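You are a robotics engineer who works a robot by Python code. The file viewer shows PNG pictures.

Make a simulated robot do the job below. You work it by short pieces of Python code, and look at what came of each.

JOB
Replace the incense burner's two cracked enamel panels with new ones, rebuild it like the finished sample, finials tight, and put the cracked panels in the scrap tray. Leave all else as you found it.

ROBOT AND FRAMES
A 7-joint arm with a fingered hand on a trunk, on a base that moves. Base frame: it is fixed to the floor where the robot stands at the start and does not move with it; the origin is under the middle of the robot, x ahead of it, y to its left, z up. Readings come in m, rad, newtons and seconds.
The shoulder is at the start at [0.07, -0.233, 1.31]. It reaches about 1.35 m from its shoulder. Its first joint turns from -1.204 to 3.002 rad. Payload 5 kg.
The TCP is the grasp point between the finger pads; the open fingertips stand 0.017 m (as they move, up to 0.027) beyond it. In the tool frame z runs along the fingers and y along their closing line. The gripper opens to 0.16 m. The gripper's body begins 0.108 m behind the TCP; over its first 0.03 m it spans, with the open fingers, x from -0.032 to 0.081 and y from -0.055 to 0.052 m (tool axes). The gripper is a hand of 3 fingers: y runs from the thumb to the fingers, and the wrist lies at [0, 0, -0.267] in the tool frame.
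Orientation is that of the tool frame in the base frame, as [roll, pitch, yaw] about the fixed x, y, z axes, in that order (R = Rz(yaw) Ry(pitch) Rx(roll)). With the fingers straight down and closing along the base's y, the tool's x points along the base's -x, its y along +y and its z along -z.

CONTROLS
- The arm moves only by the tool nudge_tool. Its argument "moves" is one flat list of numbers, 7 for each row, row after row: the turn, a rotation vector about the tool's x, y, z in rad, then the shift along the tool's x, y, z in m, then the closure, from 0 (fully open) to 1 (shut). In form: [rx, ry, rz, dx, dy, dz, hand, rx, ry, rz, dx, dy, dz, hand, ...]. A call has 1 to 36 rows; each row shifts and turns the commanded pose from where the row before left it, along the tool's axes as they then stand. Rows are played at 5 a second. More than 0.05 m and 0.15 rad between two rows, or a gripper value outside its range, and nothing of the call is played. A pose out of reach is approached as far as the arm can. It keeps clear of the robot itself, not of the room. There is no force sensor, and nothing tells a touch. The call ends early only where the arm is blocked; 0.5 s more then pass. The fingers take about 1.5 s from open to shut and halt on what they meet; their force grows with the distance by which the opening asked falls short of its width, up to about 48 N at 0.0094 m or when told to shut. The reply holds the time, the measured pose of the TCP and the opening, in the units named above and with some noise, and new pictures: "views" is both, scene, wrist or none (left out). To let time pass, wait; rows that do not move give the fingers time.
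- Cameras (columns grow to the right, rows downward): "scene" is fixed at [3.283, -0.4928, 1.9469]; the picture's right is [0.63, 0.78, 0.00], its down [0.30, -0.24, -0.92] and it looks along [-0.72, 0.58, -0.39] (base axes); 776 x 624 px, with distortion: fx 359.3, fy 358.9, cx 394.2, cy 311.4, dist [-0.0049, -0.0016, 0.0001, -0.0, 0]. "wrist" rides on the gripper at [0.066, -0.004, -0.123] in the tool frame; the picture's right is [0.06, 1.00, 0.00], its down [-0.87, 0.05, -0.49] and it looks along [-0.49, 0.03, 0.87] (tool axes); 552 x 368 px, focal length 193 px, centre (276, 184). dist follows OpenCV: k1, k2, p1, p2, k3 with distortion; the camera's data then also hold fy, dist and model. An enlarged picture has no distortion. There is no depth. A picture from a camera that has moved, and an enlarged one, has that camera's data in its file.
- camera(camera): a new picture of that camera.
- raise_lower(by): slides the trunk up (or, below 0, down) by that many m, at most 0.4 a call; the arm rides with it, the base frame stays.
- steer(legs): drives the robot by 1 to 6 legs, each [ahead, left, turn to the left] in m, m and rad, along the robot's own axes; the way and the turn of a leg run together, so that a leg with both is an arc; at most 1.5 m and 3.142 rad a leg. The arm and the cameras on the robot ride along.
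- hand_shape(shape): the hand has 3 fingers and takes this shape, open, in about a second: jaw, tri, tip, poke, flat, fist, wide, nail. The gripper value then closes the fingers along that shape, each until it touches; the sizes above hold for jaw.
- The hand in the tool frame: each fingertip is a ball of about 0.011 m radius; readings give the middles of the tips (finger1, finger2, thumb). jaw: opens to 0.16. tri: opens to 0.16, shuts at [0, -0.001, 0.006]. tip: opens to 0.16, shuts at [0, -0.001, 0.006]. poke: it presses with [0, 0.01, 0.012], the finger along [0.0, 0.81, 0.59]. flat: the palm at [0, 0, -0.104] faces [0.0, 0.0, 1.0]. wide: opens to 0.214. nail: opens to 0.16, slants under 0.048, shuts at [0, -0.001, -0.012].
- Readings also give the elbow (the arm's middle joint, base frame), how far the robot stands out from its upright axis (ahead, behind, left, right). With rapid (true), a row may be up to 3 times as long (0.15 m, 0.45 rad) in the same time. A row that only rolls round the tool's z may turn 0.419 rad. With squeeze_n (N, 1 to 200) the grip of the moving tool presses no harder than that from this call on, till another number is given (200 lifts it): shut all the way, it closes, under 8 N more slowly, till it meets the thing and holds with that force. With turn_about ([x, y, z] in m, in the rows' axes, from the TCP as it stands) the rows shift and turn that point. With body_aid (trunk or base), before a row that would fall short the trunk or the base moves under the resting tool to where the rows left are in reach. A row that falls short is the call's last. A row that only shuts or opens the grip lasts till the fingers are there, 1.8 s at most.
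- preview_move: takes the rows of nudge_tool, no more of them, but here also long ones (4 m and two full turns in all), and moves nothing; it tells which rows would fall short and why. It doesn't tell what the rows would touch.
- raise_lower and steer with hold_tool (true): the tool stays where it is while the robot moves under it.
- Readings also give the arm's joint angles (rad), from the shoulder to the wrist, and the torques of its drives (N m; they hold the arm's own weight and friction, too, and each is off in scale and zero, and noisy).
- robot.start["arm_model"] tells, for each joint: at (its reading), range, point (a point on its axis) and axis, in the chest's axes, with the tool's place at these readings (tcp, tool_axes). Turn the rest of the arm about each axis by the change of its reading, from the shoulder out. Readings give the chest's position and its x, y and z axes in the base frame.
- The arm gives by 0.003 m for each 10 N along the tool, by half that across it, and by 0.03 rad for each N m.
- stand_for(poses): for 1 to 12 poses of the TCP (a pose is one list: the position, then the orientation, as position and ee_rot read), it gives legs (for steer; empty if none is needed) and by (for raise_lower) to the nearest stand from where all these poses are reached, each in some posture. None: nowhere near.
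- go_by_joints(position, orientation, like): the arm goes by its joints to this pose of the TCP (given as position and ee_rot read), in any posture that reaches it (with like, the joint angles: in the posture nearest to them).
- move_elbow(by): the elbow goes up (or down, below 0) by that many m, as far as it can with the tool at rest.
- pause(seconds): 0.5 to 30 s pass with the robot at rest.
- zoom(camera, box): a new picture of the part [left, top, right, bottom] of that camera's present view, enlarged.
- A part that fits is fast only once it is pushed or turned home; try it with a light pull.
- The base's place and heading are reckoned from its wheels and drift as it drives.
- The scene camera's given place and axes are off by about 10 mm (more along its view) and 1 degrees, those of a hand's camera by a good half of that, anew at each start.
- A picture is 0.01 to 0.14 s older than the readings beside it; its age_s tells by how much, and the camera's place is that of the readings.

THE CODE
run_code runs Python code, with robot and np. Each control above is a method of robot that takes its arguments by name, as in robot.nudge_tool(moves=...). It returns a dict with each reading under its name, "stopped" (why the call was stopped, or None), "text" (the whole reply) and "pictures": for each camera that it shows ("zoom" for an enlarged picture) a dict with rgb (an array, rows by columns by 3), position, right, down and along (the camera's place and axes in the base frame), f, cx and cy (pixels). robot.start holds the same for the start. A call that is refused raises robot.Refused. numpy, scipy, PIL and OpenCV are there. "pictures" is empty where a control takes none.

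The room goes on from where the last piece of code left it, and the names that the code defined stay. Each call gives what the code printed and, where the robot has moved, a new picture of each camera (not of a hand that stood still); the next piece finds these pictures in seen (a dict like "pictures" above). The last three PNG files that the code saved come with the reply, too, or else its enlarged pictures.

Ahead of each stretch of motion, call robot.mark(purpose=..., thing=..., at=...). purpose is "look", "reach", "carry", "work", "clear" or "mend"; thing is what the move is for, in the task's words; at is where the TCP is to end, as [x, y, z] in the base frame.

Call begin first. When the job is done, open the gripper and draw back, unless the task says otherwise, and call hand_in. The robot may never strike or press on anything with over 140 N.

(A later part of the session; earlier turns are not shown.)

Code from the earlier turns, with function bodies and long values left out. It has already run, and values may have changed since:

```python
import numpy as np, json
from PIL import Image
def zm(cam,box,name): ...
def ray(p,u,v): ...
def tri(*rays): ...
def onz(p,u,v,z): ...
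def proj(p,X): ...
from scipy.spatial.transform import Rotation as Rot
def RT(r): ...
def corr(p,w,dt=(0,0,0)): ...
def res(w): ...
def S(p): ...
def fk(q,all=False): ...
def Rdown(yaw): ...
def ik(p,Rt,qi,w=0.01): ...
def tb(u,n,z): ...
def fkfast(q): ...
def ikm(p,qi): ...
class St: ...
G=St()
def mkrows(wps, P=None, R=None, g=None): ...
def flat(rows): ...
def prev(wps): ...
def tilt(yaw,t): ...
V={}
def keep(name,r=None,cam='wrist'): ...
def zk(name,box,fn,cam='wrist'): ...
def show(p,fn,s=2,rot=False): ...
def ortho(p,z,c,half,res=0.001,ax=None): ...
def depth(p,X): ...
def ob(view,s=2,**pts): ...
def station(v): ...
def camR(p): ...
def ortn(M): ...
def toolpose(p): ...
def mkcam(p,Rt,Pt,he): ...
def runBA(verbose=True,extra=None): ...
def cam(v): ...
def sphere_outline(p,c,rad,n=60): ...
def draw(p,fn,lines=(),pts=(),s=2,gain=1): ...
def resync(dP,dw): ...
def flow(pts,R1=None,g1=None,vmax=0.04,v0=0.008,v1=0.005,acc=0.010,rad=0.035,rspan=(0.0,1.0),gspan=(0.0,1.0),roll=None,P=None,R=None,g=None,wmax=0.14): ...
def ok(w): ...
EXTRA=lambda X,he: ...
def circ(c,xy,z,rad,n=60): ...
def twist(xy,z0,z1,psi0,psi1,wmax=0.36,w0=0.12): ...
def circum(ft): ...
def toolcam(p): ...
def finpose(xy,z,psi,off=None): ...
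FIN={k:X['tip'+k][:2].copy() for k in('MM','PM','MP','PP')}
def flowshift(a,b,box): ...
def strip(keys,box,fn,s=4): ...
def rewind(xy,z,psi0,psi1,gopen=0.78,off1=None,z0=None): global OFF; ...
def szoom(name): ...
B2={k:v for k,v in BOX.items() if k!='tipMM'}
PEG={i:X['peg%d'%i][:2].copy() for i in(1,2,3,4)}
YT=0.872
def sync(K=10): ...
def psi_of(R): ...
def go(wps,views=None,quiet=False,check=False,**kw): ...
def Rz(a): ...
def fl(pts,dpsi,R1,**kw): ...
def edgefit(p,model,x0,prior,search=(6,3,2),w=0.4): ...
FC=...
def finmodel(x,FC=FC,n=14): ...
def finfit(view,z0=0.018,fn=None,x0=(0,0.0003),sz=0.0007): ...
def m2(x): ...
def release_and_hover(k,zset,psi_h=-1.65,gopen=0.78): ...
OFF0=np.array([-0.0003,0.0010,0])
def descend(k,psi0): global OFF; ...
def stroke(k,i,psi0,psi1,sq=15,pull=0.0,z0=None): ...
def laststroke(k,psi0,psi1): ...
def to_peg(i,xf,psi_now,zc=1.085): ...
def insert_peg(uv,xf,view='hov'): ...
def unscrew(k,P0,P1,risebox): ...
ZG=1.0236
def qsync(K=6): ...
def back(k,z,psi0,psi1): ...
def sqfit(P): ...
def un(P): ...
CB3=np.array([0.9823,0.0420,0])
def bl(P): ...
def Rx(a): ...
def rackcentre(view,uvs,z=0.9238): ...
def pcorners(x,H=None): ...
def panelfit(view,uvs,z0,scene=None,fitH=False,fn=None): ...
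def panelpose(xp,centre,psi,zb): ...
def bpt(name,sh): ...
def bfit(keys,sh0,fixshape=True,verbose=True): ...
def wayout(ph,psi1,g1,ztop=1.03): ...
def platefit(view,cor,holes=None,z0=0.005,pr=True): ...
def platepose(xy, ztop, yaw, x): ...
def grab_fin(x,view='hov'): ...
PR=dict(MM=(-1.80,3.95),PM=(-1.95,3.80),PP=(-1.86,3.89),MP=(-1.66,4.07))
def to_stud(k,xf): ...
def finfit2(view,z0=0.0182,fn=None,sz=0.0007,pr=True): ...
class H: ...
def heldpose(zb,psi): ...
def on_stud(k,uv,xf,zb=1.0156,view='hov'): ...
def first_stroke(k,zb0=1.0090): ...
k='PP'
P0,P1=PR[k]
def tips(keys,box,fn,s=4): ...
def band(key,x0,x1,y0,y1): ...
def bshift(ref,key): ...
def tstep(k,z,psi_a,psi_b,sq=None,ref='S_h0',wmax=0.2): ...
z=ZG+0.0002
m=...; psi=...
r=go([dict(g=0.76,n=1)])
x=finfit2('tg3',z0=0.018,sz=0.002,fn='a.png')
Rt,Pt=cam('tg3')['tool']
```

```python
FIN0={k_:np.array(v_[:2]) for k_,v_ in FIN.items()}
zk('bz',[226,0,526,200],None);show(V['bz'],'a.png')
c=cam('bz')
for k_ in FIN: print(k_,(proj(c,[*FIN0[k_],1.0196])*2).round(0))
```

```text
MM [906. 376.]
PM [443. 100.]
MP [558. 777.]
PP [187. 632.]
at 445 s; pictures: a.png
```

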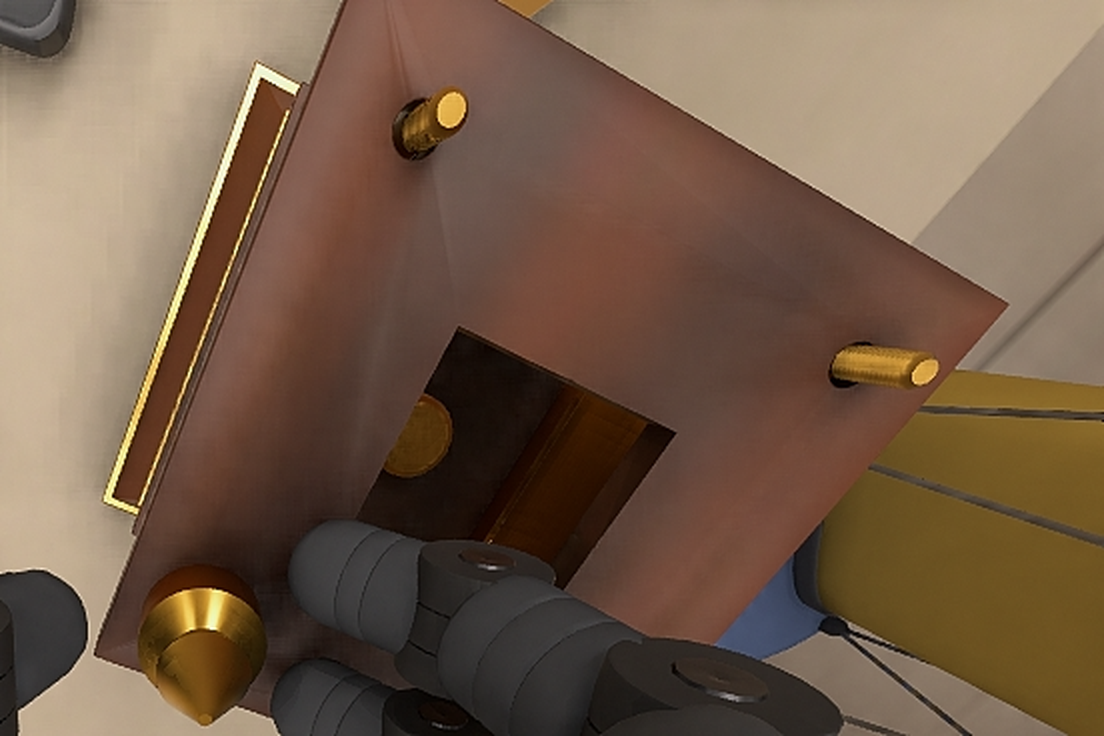

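```python
from scipy.optimize import least_squares
SG=dict(MM=(-1,-1),PM=(1,-1),MP=(-1,1),PP=(1,1))
def bpose(view,obs,x0=(0.982,0.042,-0.621)):
    c=cam(view)
    def P(x,k_,h,z): a=np.array(SG[k_])*h;return np.array([x[0]+a[0]*np.cos(x[2])-a[1]*np.sin(x[2]),x[1]+a[0]*np.sin(x[2])+a[1]*np.cos(x[2]),z+x[3]])
    f=lambda x:np.r_[np.concatenate([proj(c,P(x,k_,h,z))-np.array(uv)/2 for k_,h,z,uv in obs]),x[3]/0.001]
    s=least_squares(f,[*x0,0]);print('burner',s.x.round(4),'rms',np.sqrt(np.mean(s.fun**2)).round(2))
    return s.x,{k_:P(s.x,k_,0.046,0)[:2] for k_ in SG}
bx,F=bpose('bz',[('PM',.046,1.0196,(451.5,106)),('MM',.046,1.0196,(925,370)),('PP',.046,1.0481,(205,719.5)),('MM',.064,1.0055,(1008,304)),('PP',.064,1.0055,(95,655))])
for k_ in F: print(k_,F[k_].round(4),((F[k_]-FIN0[k_])*1000).round(1))
FIN.update(F)
def to_fin(i):
    pf,Rf=finpose(PEG[i]+np.array([0.0006,0]),0.8558+0.018,YT,OFF0);hov=pf+[0,0,0.05]
    psi_n=np.arctan2(-G.R[1,0],-G.R[0,0]);psi_n=psi_n+2*np.pi*round((G.psi-psi_n)/(2*np.pi))
    p0=G.P.copy();d=hov-p0;d[2]=0;dn=d/np.linalg.norm(d)
    robot.mark(purpose='reach',thing='finial',at=list(pf))
    w=fl([[p0[0],p0[1],1.10],[hov[0],hov[1],1.06],hov],YT-psi_n,Rf,g1=0.76,rad=[0.025,0.06],rspan=(0.16,0.8),wmax=0.3,v0=0.006,v1=0.005,acc=0.008)+[dict(n=1)]
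    r=go(w,check=True,rapid=True);zk('hov',[206,100,356,200],None)
    return finfit2('hov',z0=0.0685,sz=0.002,fn='a.png')
G.psi=psi
x=to_fin(2)
szoom('S_h2');Image.fromarray(V['S_h2']['rgb']).save('b.png')
```

```text
burner [ 0.9804  0.043  -0.5992  0.0008] rms 1.02
MM [0.9165 0.0309] [-1.8 -0.4]
PM [ 0.9925 -0.0209] [-0.8  1.3]
MP [0.9684 0.1069] [-3.3  0.7]
PP [1.0443 0.055 ] [-2.4  2.3]
t 449.7 pos [ 0.7521 -0.1886  0.9238] err mm [-0.7  0.2 -0. ] rot err [0.002 0.003 0.002] w 0.0387 q [0.398, 1.955, -0.791, 2.257, -1.075, 0.054, -0.34]
finial base in tool mm [-0.55  0.38 68.8 ] tilt [ 0.003 -0.002] resid px 0.16 next [np.float64(0.19), np.float64(0.19), np.float64(0.19), np.float64(0.19)]
at 450 s; pictures: scene, wrist, a.png, b.png
```

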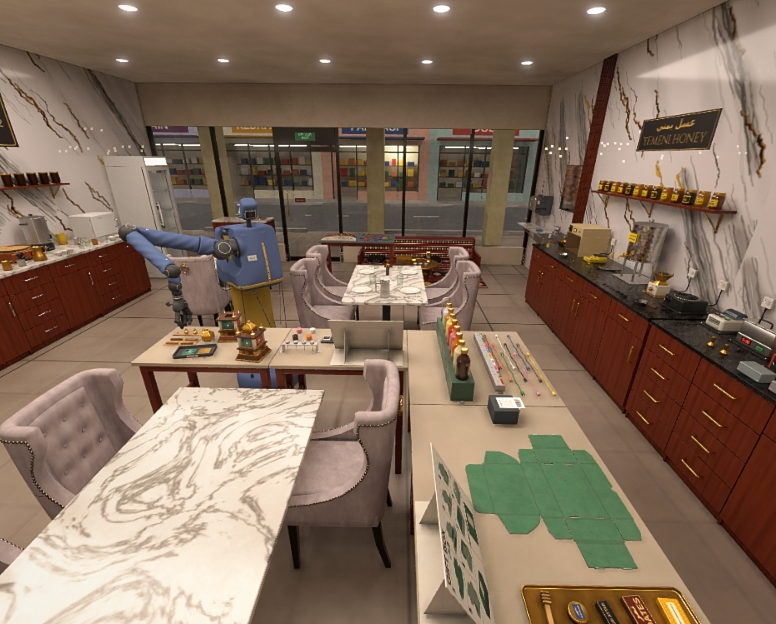

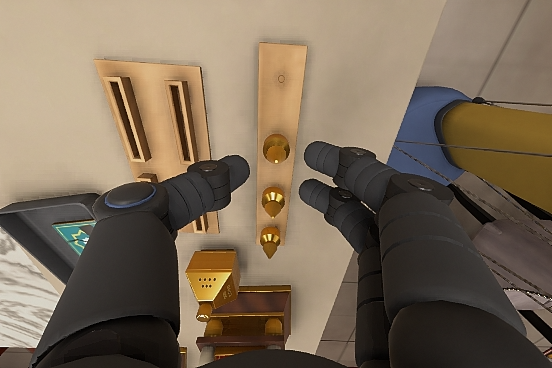

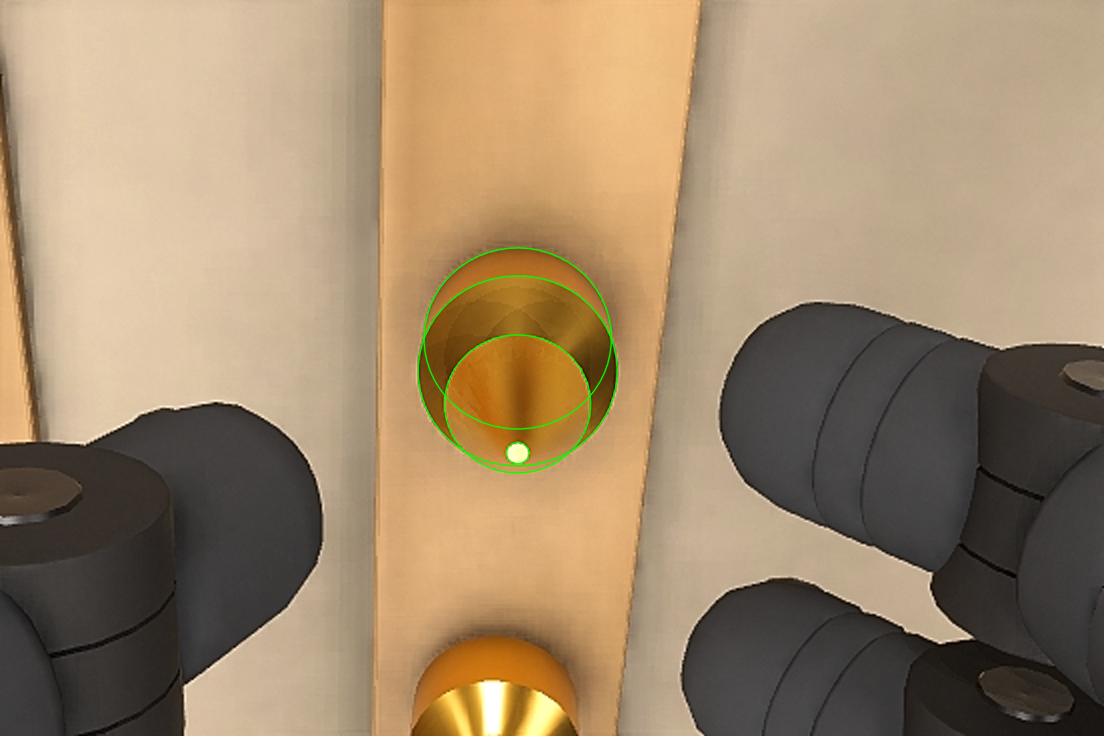

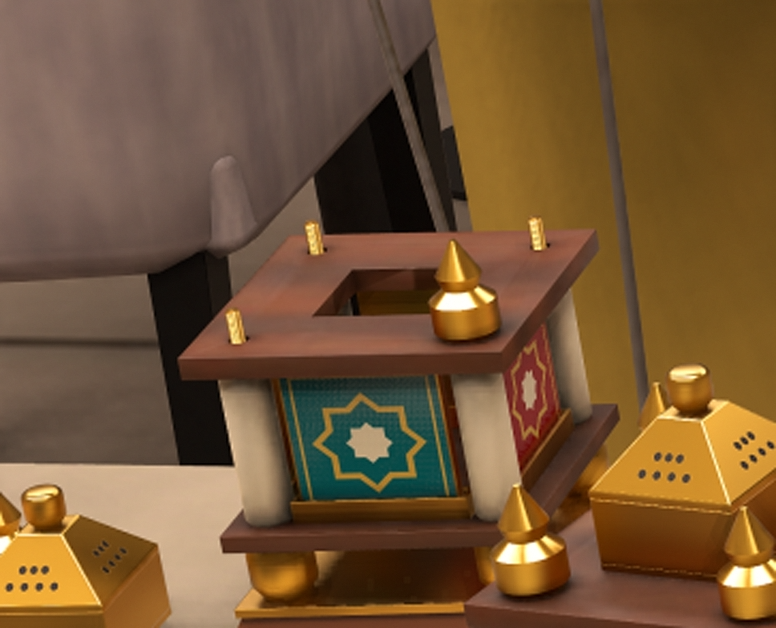

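```python
SB=dict(MM=(300,214,332,246),PM=(216,302,250,334),MP=(522,211,552,243))
sh={k_:np.array(flowshift(V['S_p1'],V['S_h2'],b)[:2]) for k_,b in SB.items()};print(sh)
pp=sh['PM']+sh['MP']-sh['MM'];print('PP by the studs',pp)
print('S_z1->S_p1',bshift('S_z1','S_p1'))
print(band('S_z1',444,450,280,325),band('S_g3',444,450,280,325),band('S_h2',451,457,280,325))
import cv2
def fshift(a,b,box,guess=(0,0),R_=14):
    x0,y0,x1,y1=box;A=V[a]['rgb'][y0:y1,x0:x1].astype(np.float32);gx,gy=guess
    B=V[b]['rgb'][y0+gy-R_:y1+gy+R_,x0+gx-R_:x1+gx+R_].astype(np.float32)
    m=cv2.matchTemplate(B,A,cv2.TM_CCOEFF_NORMED);j,i=np.unravel_index(m.argmax(),m.shape)
    q=lambda a,b,c:0.5*(a-c)/(a-2*b+c)
    return np.round([i-R_+gx+q(*m[j,i-1:i+2]),j-R_+gy+q(*m[j-1:j+2,i]),m.max()],2)
print('finial',fshift('S_z1','S_h2',(425,245,490,335)))
for k_,b in SB.items(): print(k_,fshift('S_p1','S_h2',b))
print('col',fshift('S_z1','S_h2',(455,490,515,535)),'col',fshift('S_z1','S_p1',(455,490,515,535)),'platecorner',fshift('S_z1','S_h2',(470,348,520,385)))
```

```text
{'MM': array([-1.26, -0.52]), 'PM': array([ 4.  , -1.17]), 'MP': array([ 0.01, -3.29])}
PP by the studs [ 5.27 -3.94]
S_z1->S_p1 [(1.05, -0.03), (0.69, 0.12), (-0.09, -0.1)]
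[296.62 314.15] [295.96 313.51] [293.05 310.24]
finial [ 6.52 -3.75  0.98]
MM [-1.23 -0.63  0.87]
PM [ 3.99 -1.26  0.96]
MP [ 0.04 -3.26  0.85]
col [ 4.09 -4.3   0.93] col [-0.11 -0.31  0.99] platecorner [ 4.77 -3.65  0.86]
at 450 s; pictures: none, as the robot has not moved
```

```python
def grab_fin(x,view='hov',oy=0.0018):
    Rt,Pt=cam(view)['tool'];b=Pt+Rt@x[:3];qsync()
    pf,Rf=finpose(b[:2],0.8558+0.0180,YT,np.array([-0.0003,oy,0]))
    print('finial at',b.round(4),'step',((pf-G.P)*1000).round(1))
    r=go(flow([pf],R1=Rf,g1=0.78,vmax=0.02,v0=0.006,v1=0.002,acc=0.004,gspan=(0,0.5)),quiet=True)
    r=go([dict(g=1.0,n=1),dict(n=2)],squeeze_n=10);c0=circum(r['fingertips']);print((c0[0]*1000).round(1),round(c0[1]*1000,1))
    zk('tmp',[206,100,356,200],None);x=finfit2('tmp',z0=0.0183,sz=0.001);qsync();return x
def to_stud(k,xf):
    P1=PR[k][1]
    ph,Rh=finpose(FIN[k],1.0196+0.045+0.018,P1,np.array([-0.0003,0.002,0]))
    robot.mark(purpose='carry',thing='finial',at=[FIN[k][0],FIN[k][1],1.028])
    p0=G.P.copy();d=ph-p0;d[2]=0;dn=d/np.linalg.norm(d)
    s_=max(0.02,(np.array(CB3[:2])-p0[:2])@dn[:2]-0.17);mid=p0+dn*s_;mid[2]=1.09
    w=fl([p0+[0,0,0.07],mid,[ph[0],ph[1],1.10],ph],P1-YT,Rh,rad=[0.04,0.06,0.017],rspan=(0.12,0.96),wmax=0.3,v0=0.003,v1=0.004,acc=0.006)
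    w=w+[dict(n=2)]
    r=go(w,rapid=True,check=True);c0=circum(r['fingertips']);print((c0[0]*1000).round(1),round(c0[1]*1000,1))
    zk('hov',[206,100,356,200],None);x=finfit2('hov',z0=xf[2],sz=0.001);c=cam('hov')
    draw(c,'z0.png',[circ(c,FIN[k],1.0196,0.0022),circ(c,FIN[k],1.0055,0.0036)]+[proj(toolcam(V['hov']),finmodel(x,[(h,r_,[(-180,180)])],60)[0]) for h,r_,_ in FC],[],gain=1.1)
    print('predicted stud',proj(c,[FIN[k][0],FIN[k][1],1.0196])*2);show(V['hov'],'z1.png');return x
xf=grab_fin(x)
assert abs(xf[2]-0.0183)<0.002 and abs(xf[3])<0.1
xf=to_stud('MM',xf)
```

```text
finial at [ 0.7522 -0.1876  0.856 ] step [  0.4  -0.4 -50.2]
t 456.9 pos [ 0.7525 -0.1888  0.8734] err mm [-0.9  0.2 -0.4] rot err [0.005 0.009 0.001] w 0.0192 q [0.363, 1.89, -0.836, 2.222, -1.038, -0.017, -0.361]
[0.4 3.9] 24.2
finial base in tool mm [-0.28  2.02 17.88] tilt [ 0.029 -0.014] resid px 0.17 next [np.float64(0.21), np.float64(0.21), np.float64(0.21), np.float64(0.22)]
t 464.7 pos [0.9153 0.0318 1.0821] err mm [ 0.1 -0.7 -0.5] rot err [ 0.003  0.002 -0.003] w 0.0163 q [-0.386, 2.227, 0.321, 2.264, -1.059, 0.36, -2.871]
[0.6 3.3] 21.3
finial base in tool mm [ 0.05  2.48 18.86] tilt [ 0.131 -0.02 ] resid px 0.16 next [np.float64(0.26), np.float64(0.44), np.float64(0.52), np.float64(0.53)]
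predicted stud [529.7776 348.801 ]
at 465 s; pictures: scene, wrist, z0.png, z1.png
```

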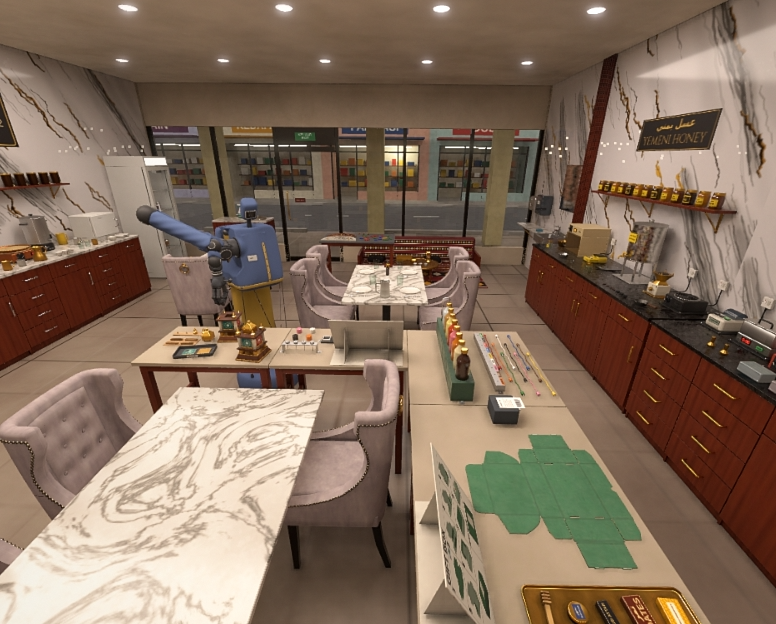

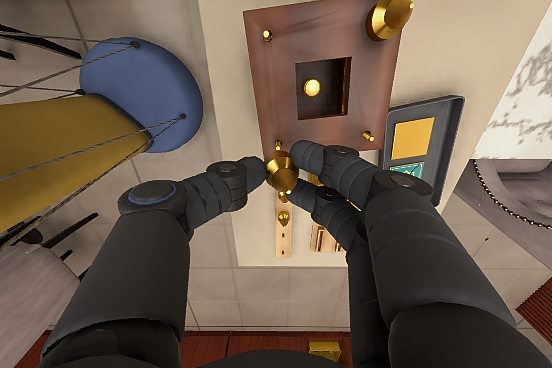

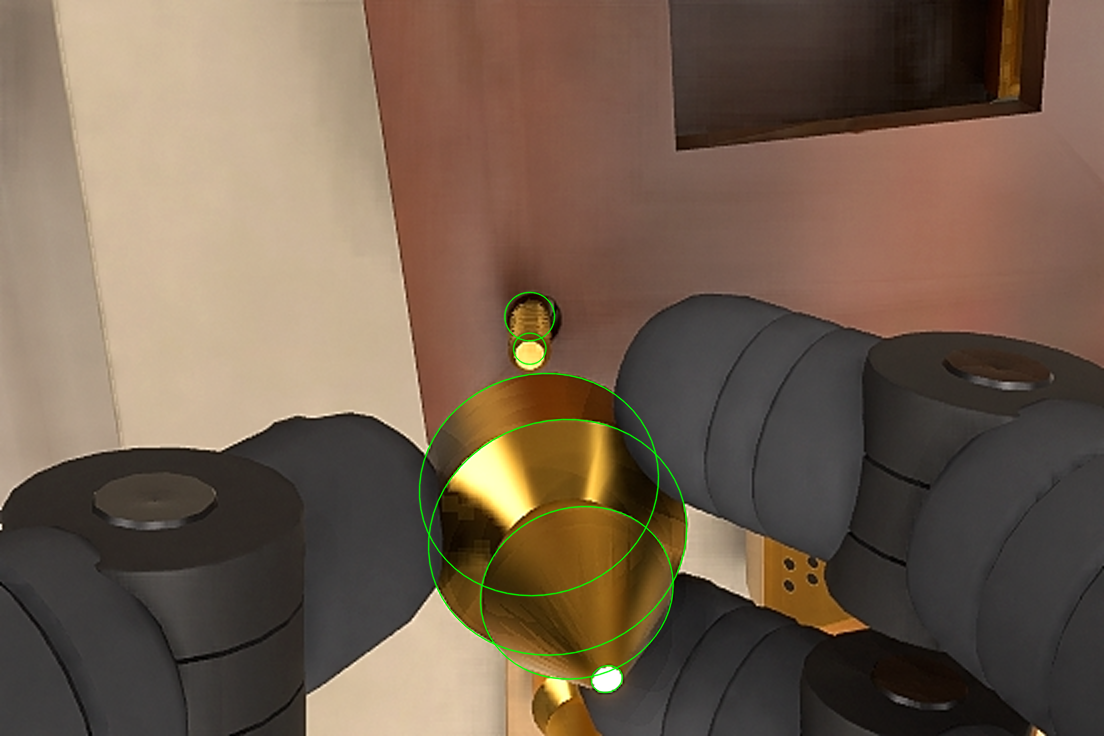

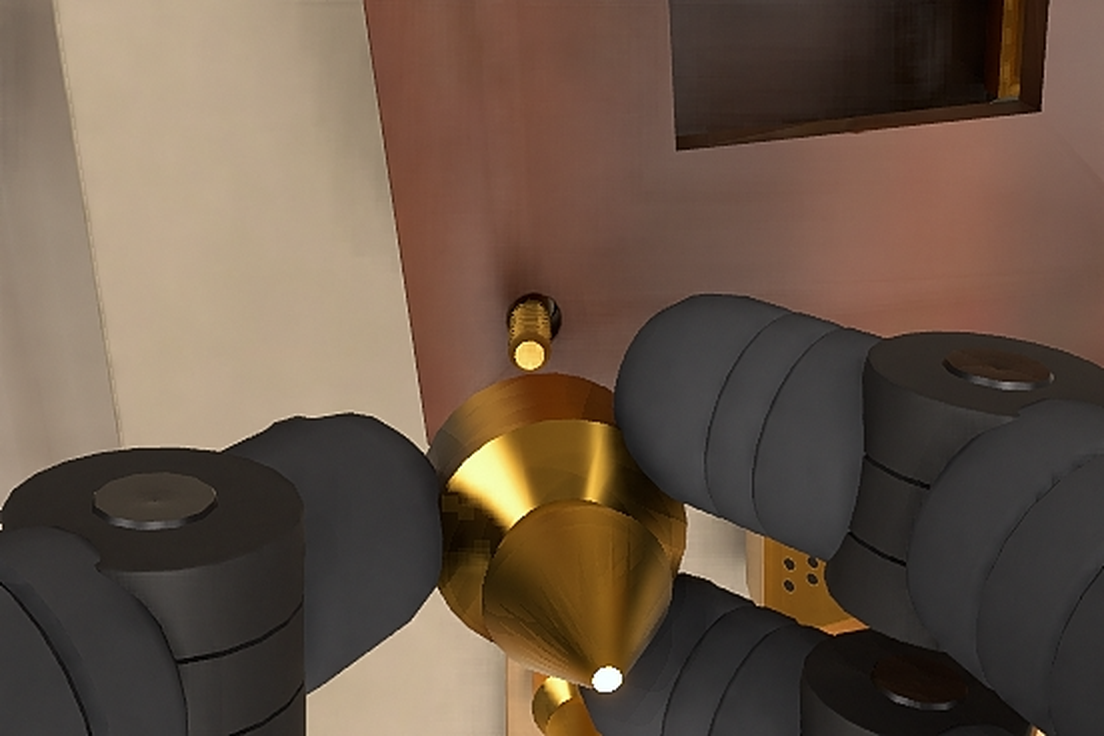

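```python
PR['MM']=(-1.74,3.92)
x=on_stud('MM',(529.5,355),xf)
szoom('S_k0')
```

```text
stud [0.9159 0.0303 1.0196] track err [ 0.1  0.  -0.3] axis vs FIN mm [-0.7 -0.7]
t 466.6 pos [0.9107 0.033  1.0347] err mm [-1.3 -0.5  0.7] rot err [0.005 0.002 0.001] w 0.0163 q [-0.457, 2.232, 0.311, 2.353, -1.018, 0.12, -2.761]
finial base in tool mm [ 0.08  2.49 18.89] tilt [ 0.13  -0.019] resid px 0.21 next [np.float64(0.22), np.float64(0.63), np.float64(0.69), np.float64(0.72)]
[26.17, 26.49, 12.13, -3.72, -0.44, -0.63, 0.04]
at 467 s; pictures: scene, wrist, a.png
```

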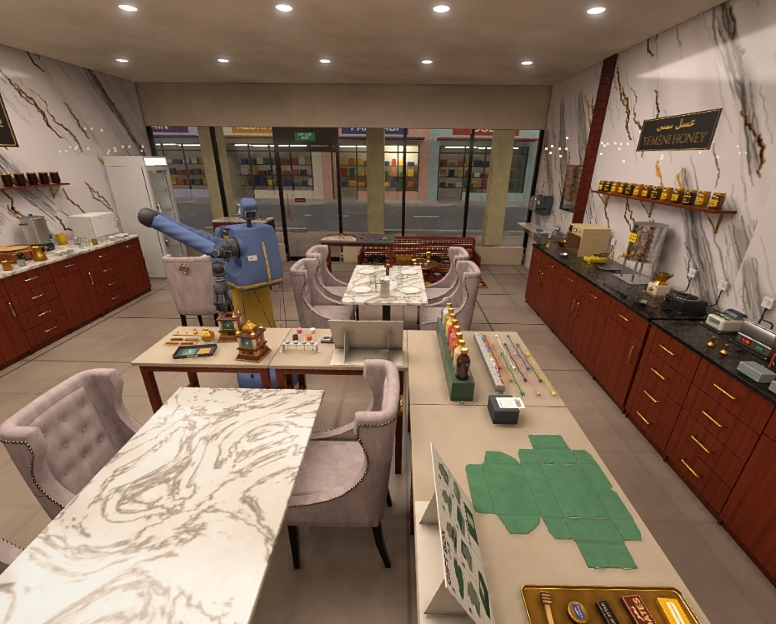

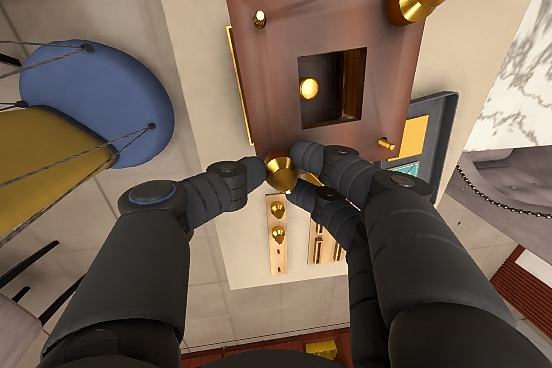

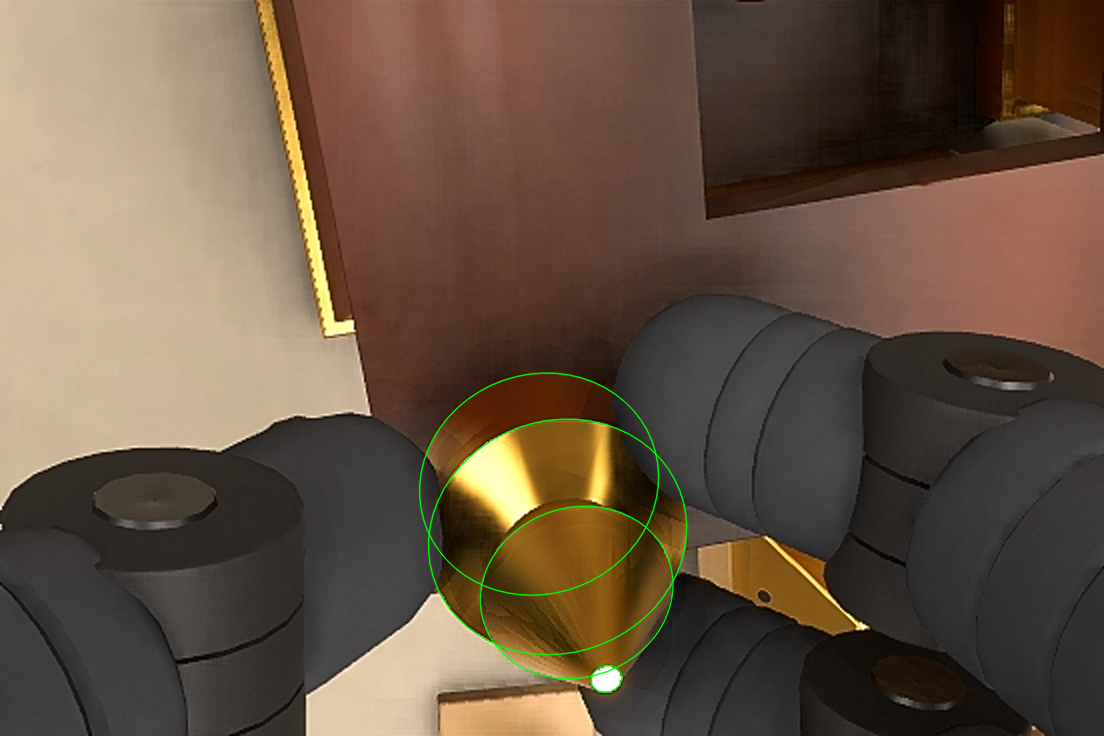

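```python
k='MM';PR['MM']=(-1.64,3.92)
x=first_stroke('MM');psi=PR['MM'][0];PR['MM']=(-1.80,3.95)
szoom('S_k1');print(bshift('S_k0','S_k1'))
tips(['S_z1','S_k0','S_k1'],(265,135,335,265),'b.png')
```

```text
t 471.4 pos [0.9117 0.0298 1.027 ] err mm [ 0.1 -1.1  0.5] rot err [-0.003 -0.002 -0.004] w 0.0163 q [-0.562, 1.983, 0.536, 2.344, -1.213, 0.082, 2.724]
[0.6 3.3] 21.3 [22.77, 29.95, 15.86, -2.73, 1.22, -0.67, -0.05]
finial base in tool mm [-0.42  2.49 20.09] tilt [ 0.114 -0.023] resid px 0.28 next [np.float64(0.41), np.float64(0.47), np.float64(0.62), np.float64(0.79)]
base [0.917  0.0299 1.0073]
[(0.01, -0.02), (-0.01, 0.01), (-0.01, -0.02)]
at 471 s; pictures: scene, wrist, a.png, b.png
```

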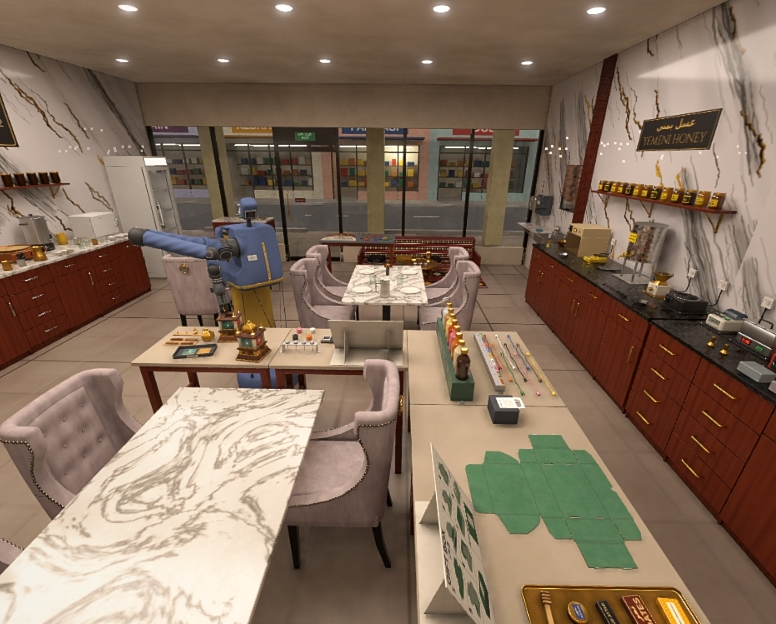

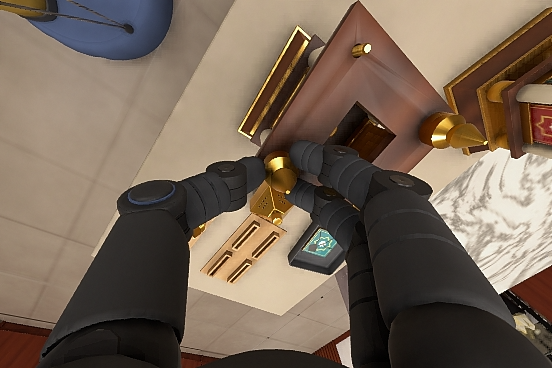

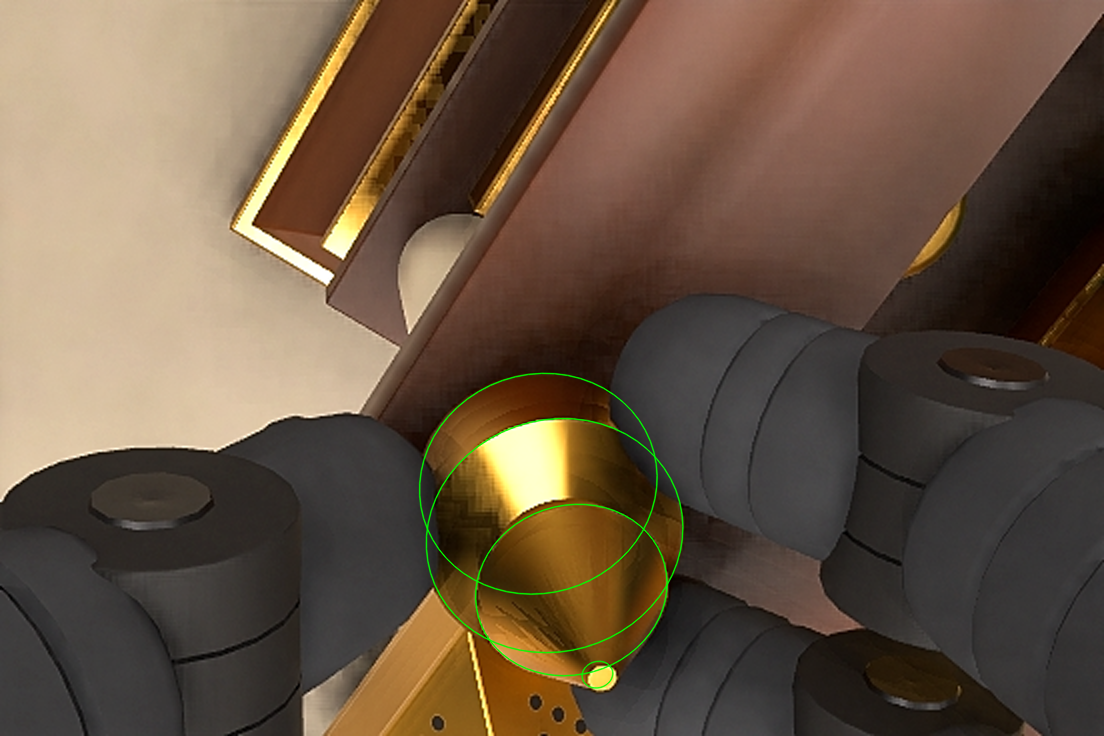

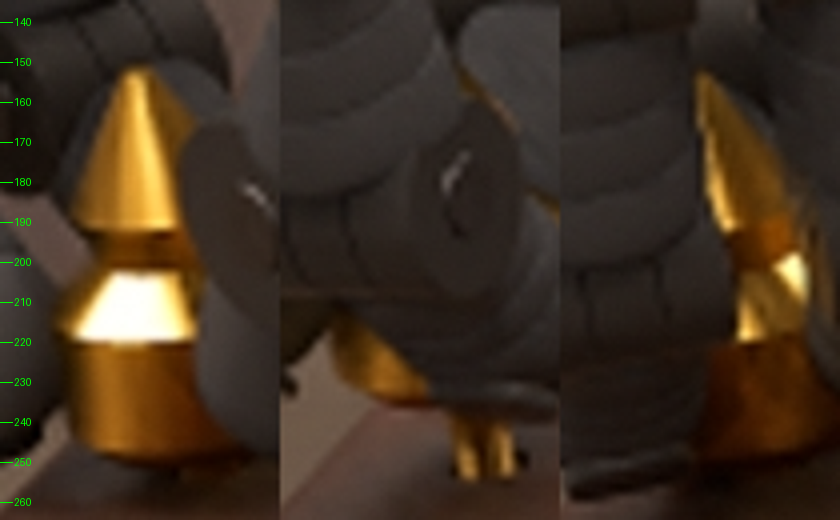

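```python
P0,P1=PR[k];z=ZG+0.0031
def back2(k,z,psi_to,psi_from):
    go([dict(g=0.77,n=1)],quiet=True);d=qsync()
    w=twist(FIN[k],z,z,psi_from,psi_to,wmax=0.42,w0=0.2)
    # ease out of a tilted hand over the first rows
    p0,R0=finpose(FIN[k],z,psi_from);dp=G.P-p0;rv=Rot.from_matrix(G.R@R0.T).as_rotvec()
    for i,a in enumerate(w[:4]):
        s_=1-(i+1)/4;a['p']=a['p']+dp*s_;a['R']=Rot.from_rotvec(rv*s_).as_matrix()@a['R']
    return go(w,rapid=True,quiet=True,check=True)
back2(k,z,P1,psi);szoom('S_k2')
z=stroke(k,1,P1,P0,sq=10,pull=-0.0004,z0=z-0.0003)+0.0003
szoom('S_k3');print(bshift('S_k0','S_k3'))
tips(['S_i','S_j','S_k1','S_k2','S_k3'],(270,135,335,265),'b.png',s=3)
```

```text
stroke 1 t 481.9 err [ 0.1  0.1 -1. ] q7 2.868 centre [-0.3 -0.8] [-1.3 -0.4] 21.7 tq [25.23, 25.77, 12.42, -3.03, -0.56, 0.25, 0.14]
[(0.03, -0.03), (-0.03, 0.01), (0.02, 0.01)]
at 482 s; pictures: scene, wrist, b.png
```

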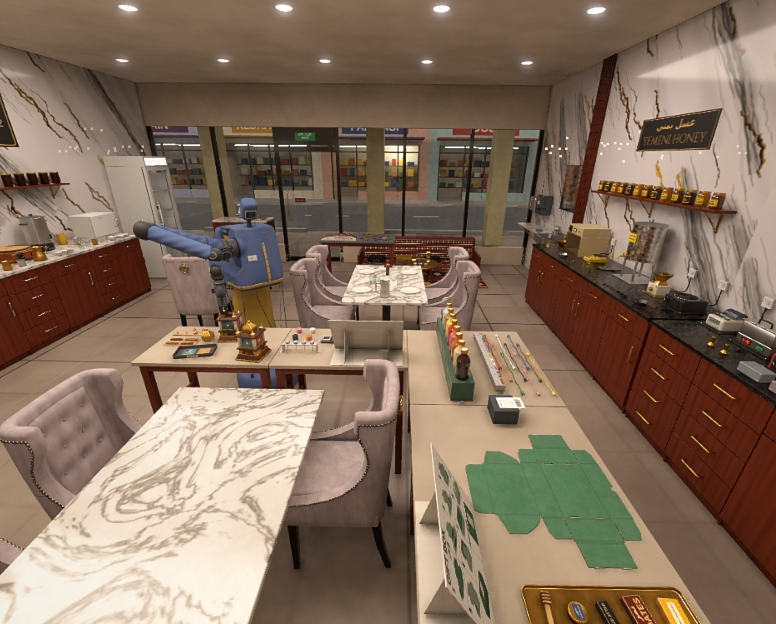

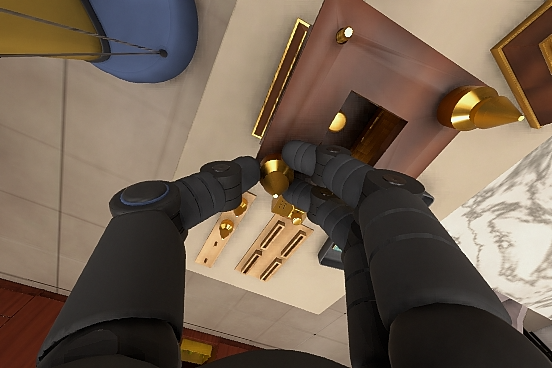

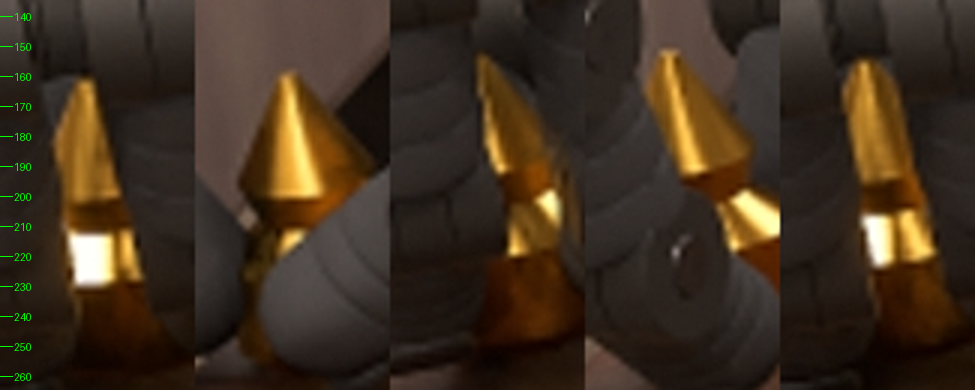

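```python
print(band('S_i',298,303,195,240),band('S_k3',299,303,195,240))
z=ZG+0.0027
for i in (2,3):
    back2(k,z,P1,P0)
    z=stroke(k,i,P1,P0,sq=10,pull=0.0,z0=z-0.0003)+0.0003
    szoom('S_k%d'%(i+2));print(band('S_k%d'%(i+2),299,303,195,240),bshift('S_k0','S_k%d'%(i+2)))
tips(['S_i','S_k3','S_k4','S_k5'],(270,135,335,265),'b.png',s=4)
print(bshift('S_i','S_p1'))
```

```text
[212.58 229.48] [206.27 222.71]
stroke 2 t 492.2 err [-0.7  0.  -1.6] q7 2.864 centre [ 0.6 -1.1] [-0.6 -0. ] 21.5 tq [25.04, 26.5, 11.54, -3.3, -0.78, -0.45, 0.24]
[208.56 224.8 ] [(0.03, -0.03), (-0.03, 0.0), (0.02, 0.01)]
stroke 3 t 502.8 err [0.  1.4 0. ] q7 2.869 centre [-0.5  0.2] [-0.1  0.9] 21.1 tq [25.33, 26.52, 16.22, -2.87, 1.13, 0.07, 0.07]
[210.16 226.54] [(0.04, -0.03), (-0.03, 0.01), (0.04, 0.01)]
[(1.94, -0.26), (1.63, -0.2), (0.77, -0.35)]
at 503 s; pictures: scene, wrist, b.png
```

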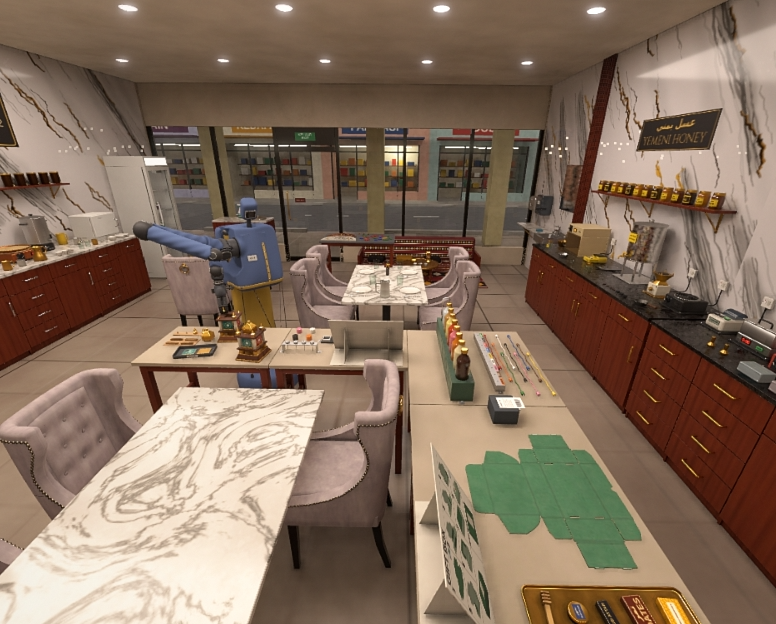

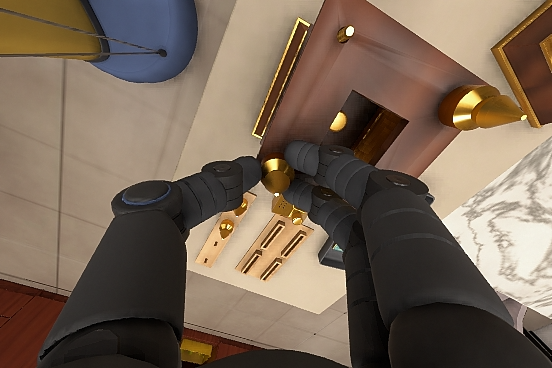

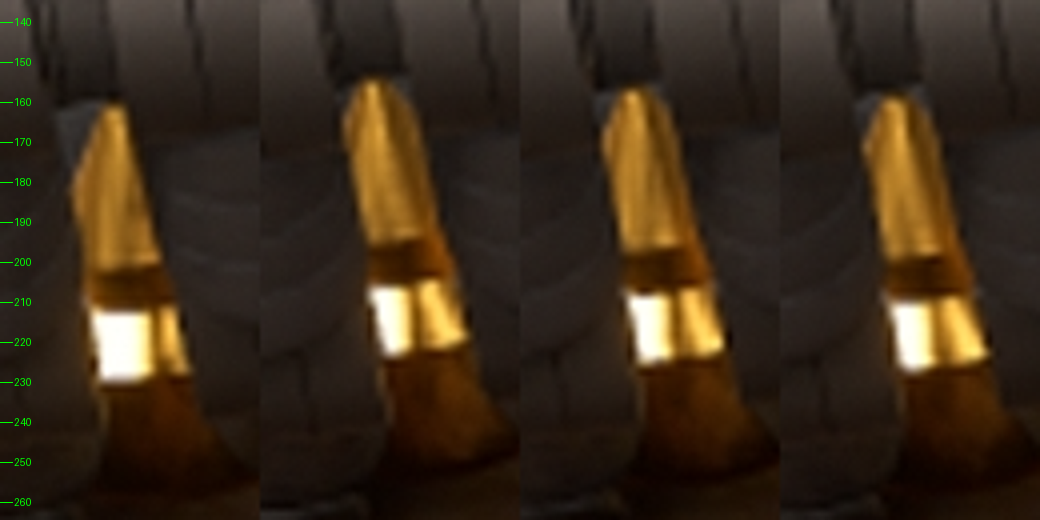

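```python
back2(k,z,P1,P0);szoom('S_h0')
go([dict(g=1.0,n=1)],squeeze_n=20,quiet=True)
def tstep(k,z0,z1,psi_a,psi_b,sq=None,ref='S_h0',wmax=0.2):
    kw={} if sq is None else dict(squeeze_n=sq)
    r=go(twist(FIN[k],z0,z1,psi_a,psi_b,wmax=wmax,w0=0.1),rapid=True,quiet=True,**kw)
    szoom('S_tmp');c0=circum(r['fingertips']);b=bshift(ref,'S_tmp')
    print('psi %.2f'%psi_b,'tq7',r['joint torques'][6],'circ',(c0[0]*1000).round(1),round(c0[1]*1000,1),'burner',b)
    return max([np.hypot(*a) if a is not None else 9 for a in b]),c0[1]
psi=P1-4.6
m,rad_=tstep(k,ZG+0.0008,ZG+0.0001,P1,psi,wmax=0.36)
if rad_>0.0195 and m<1.5:
    m,rad_=tstep(k,ZG+0.0001,ZG,psi,P0);psi=P0
print(band('S_tmp',299,303,195,240))
Image.fromarray(V['S_tmp']['rgb']).save('a.png')
```

```text
psi -0.65 tq7 0.25 circ [2.4 7.5] 18.5 burner [(1.52, -0.63), (2.33, -1.46), (4.92, -0.18)]
[214.44 223.37]
at 513 s; pictures: scene, wrist, a.png
```

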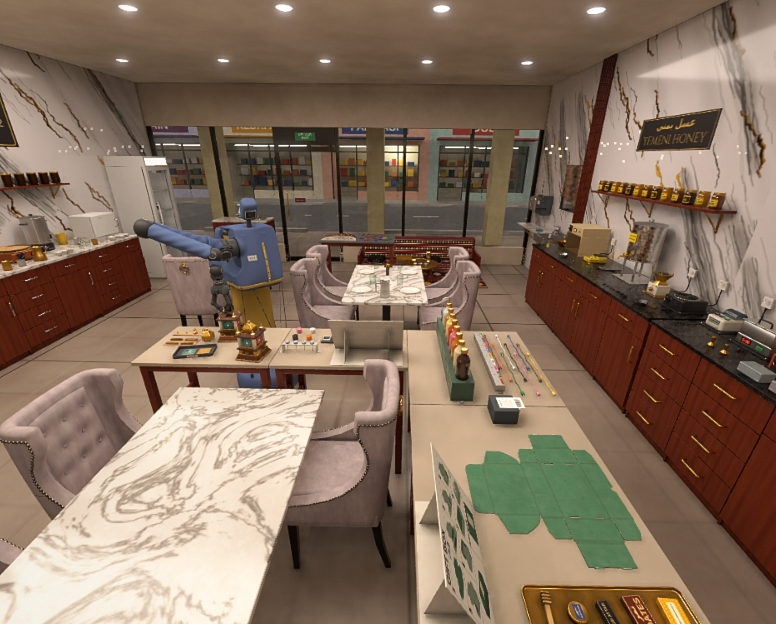

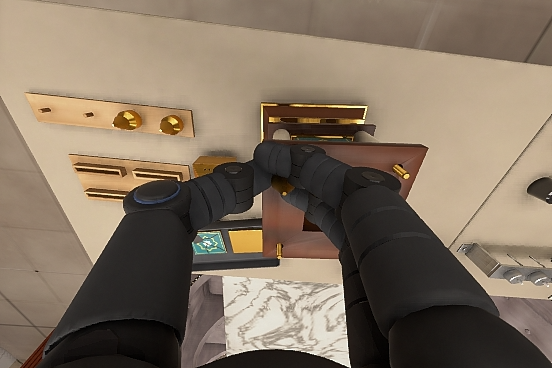

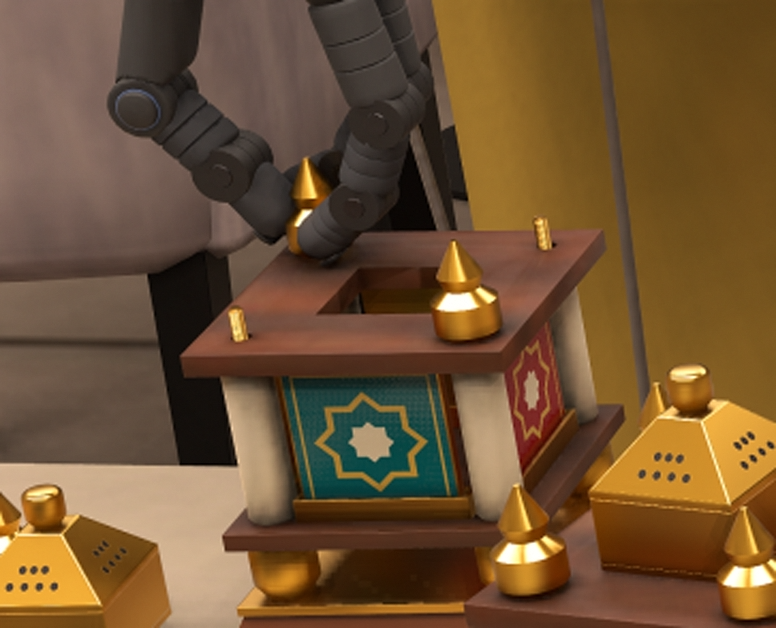

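```python
print(G.last['fingertips'] if 'fingertips' in G.last else None)
r=go([dict(g=0.74,n=1)]);print(qsync(),r['fingertips'])
szoom('S_k6');print(bshift('S_h0','S_k6'))
zk('tg3',[206,100,356,200],None);x=finfit2('tg3',z0=0.0185,sz=0.002,fn='a.png');Rt,Pt=cam('tg3')['tool'];print('base',(Pt+Rt@x[:3]).round(4))
Image.fromarray(V['S_k6']['rgb']).save('b.png')
zk('bz',[196,70,496,270],None);show(V['bz'],'c.png')
```

```text
[[0.0148, -0.0063, -0.0021], [-0.0149, 0.0141, 0.0064], [0.0004, -0.0109, 0.0009]]
t 514.4 pos [0.9154 0.0309 1.0234] err mm [-0.2  0.6 -0.3] rot err [ 0.001 -0.002 -0.006] w 0.0417 q [-0.562, 2.11, 0.457, 2.264, -1.148, 0.23, 1.723]
[-0.4 -0.  -0.5] [[0.0152, 0.0321, 0.006], [-0.0144, 0.0306, 0.0064], [-0.0002, -0.0324, 0.005]]
[(3.49, 1.29), (3.12, 1.38), (4.11, 1.52)]
finial base in tool mm [-2.12  3.31 18.54] tilt [ 0.002 -0.003] resid px 0.18 next [np.float64(0.18), np.float64(0.18), np.float64(0.49), np.float64(0.56)]
base [0.9197 0.0324 1.0054]
at 514 s; pictures: scene, wrist, a.png, b.png, c.png
```

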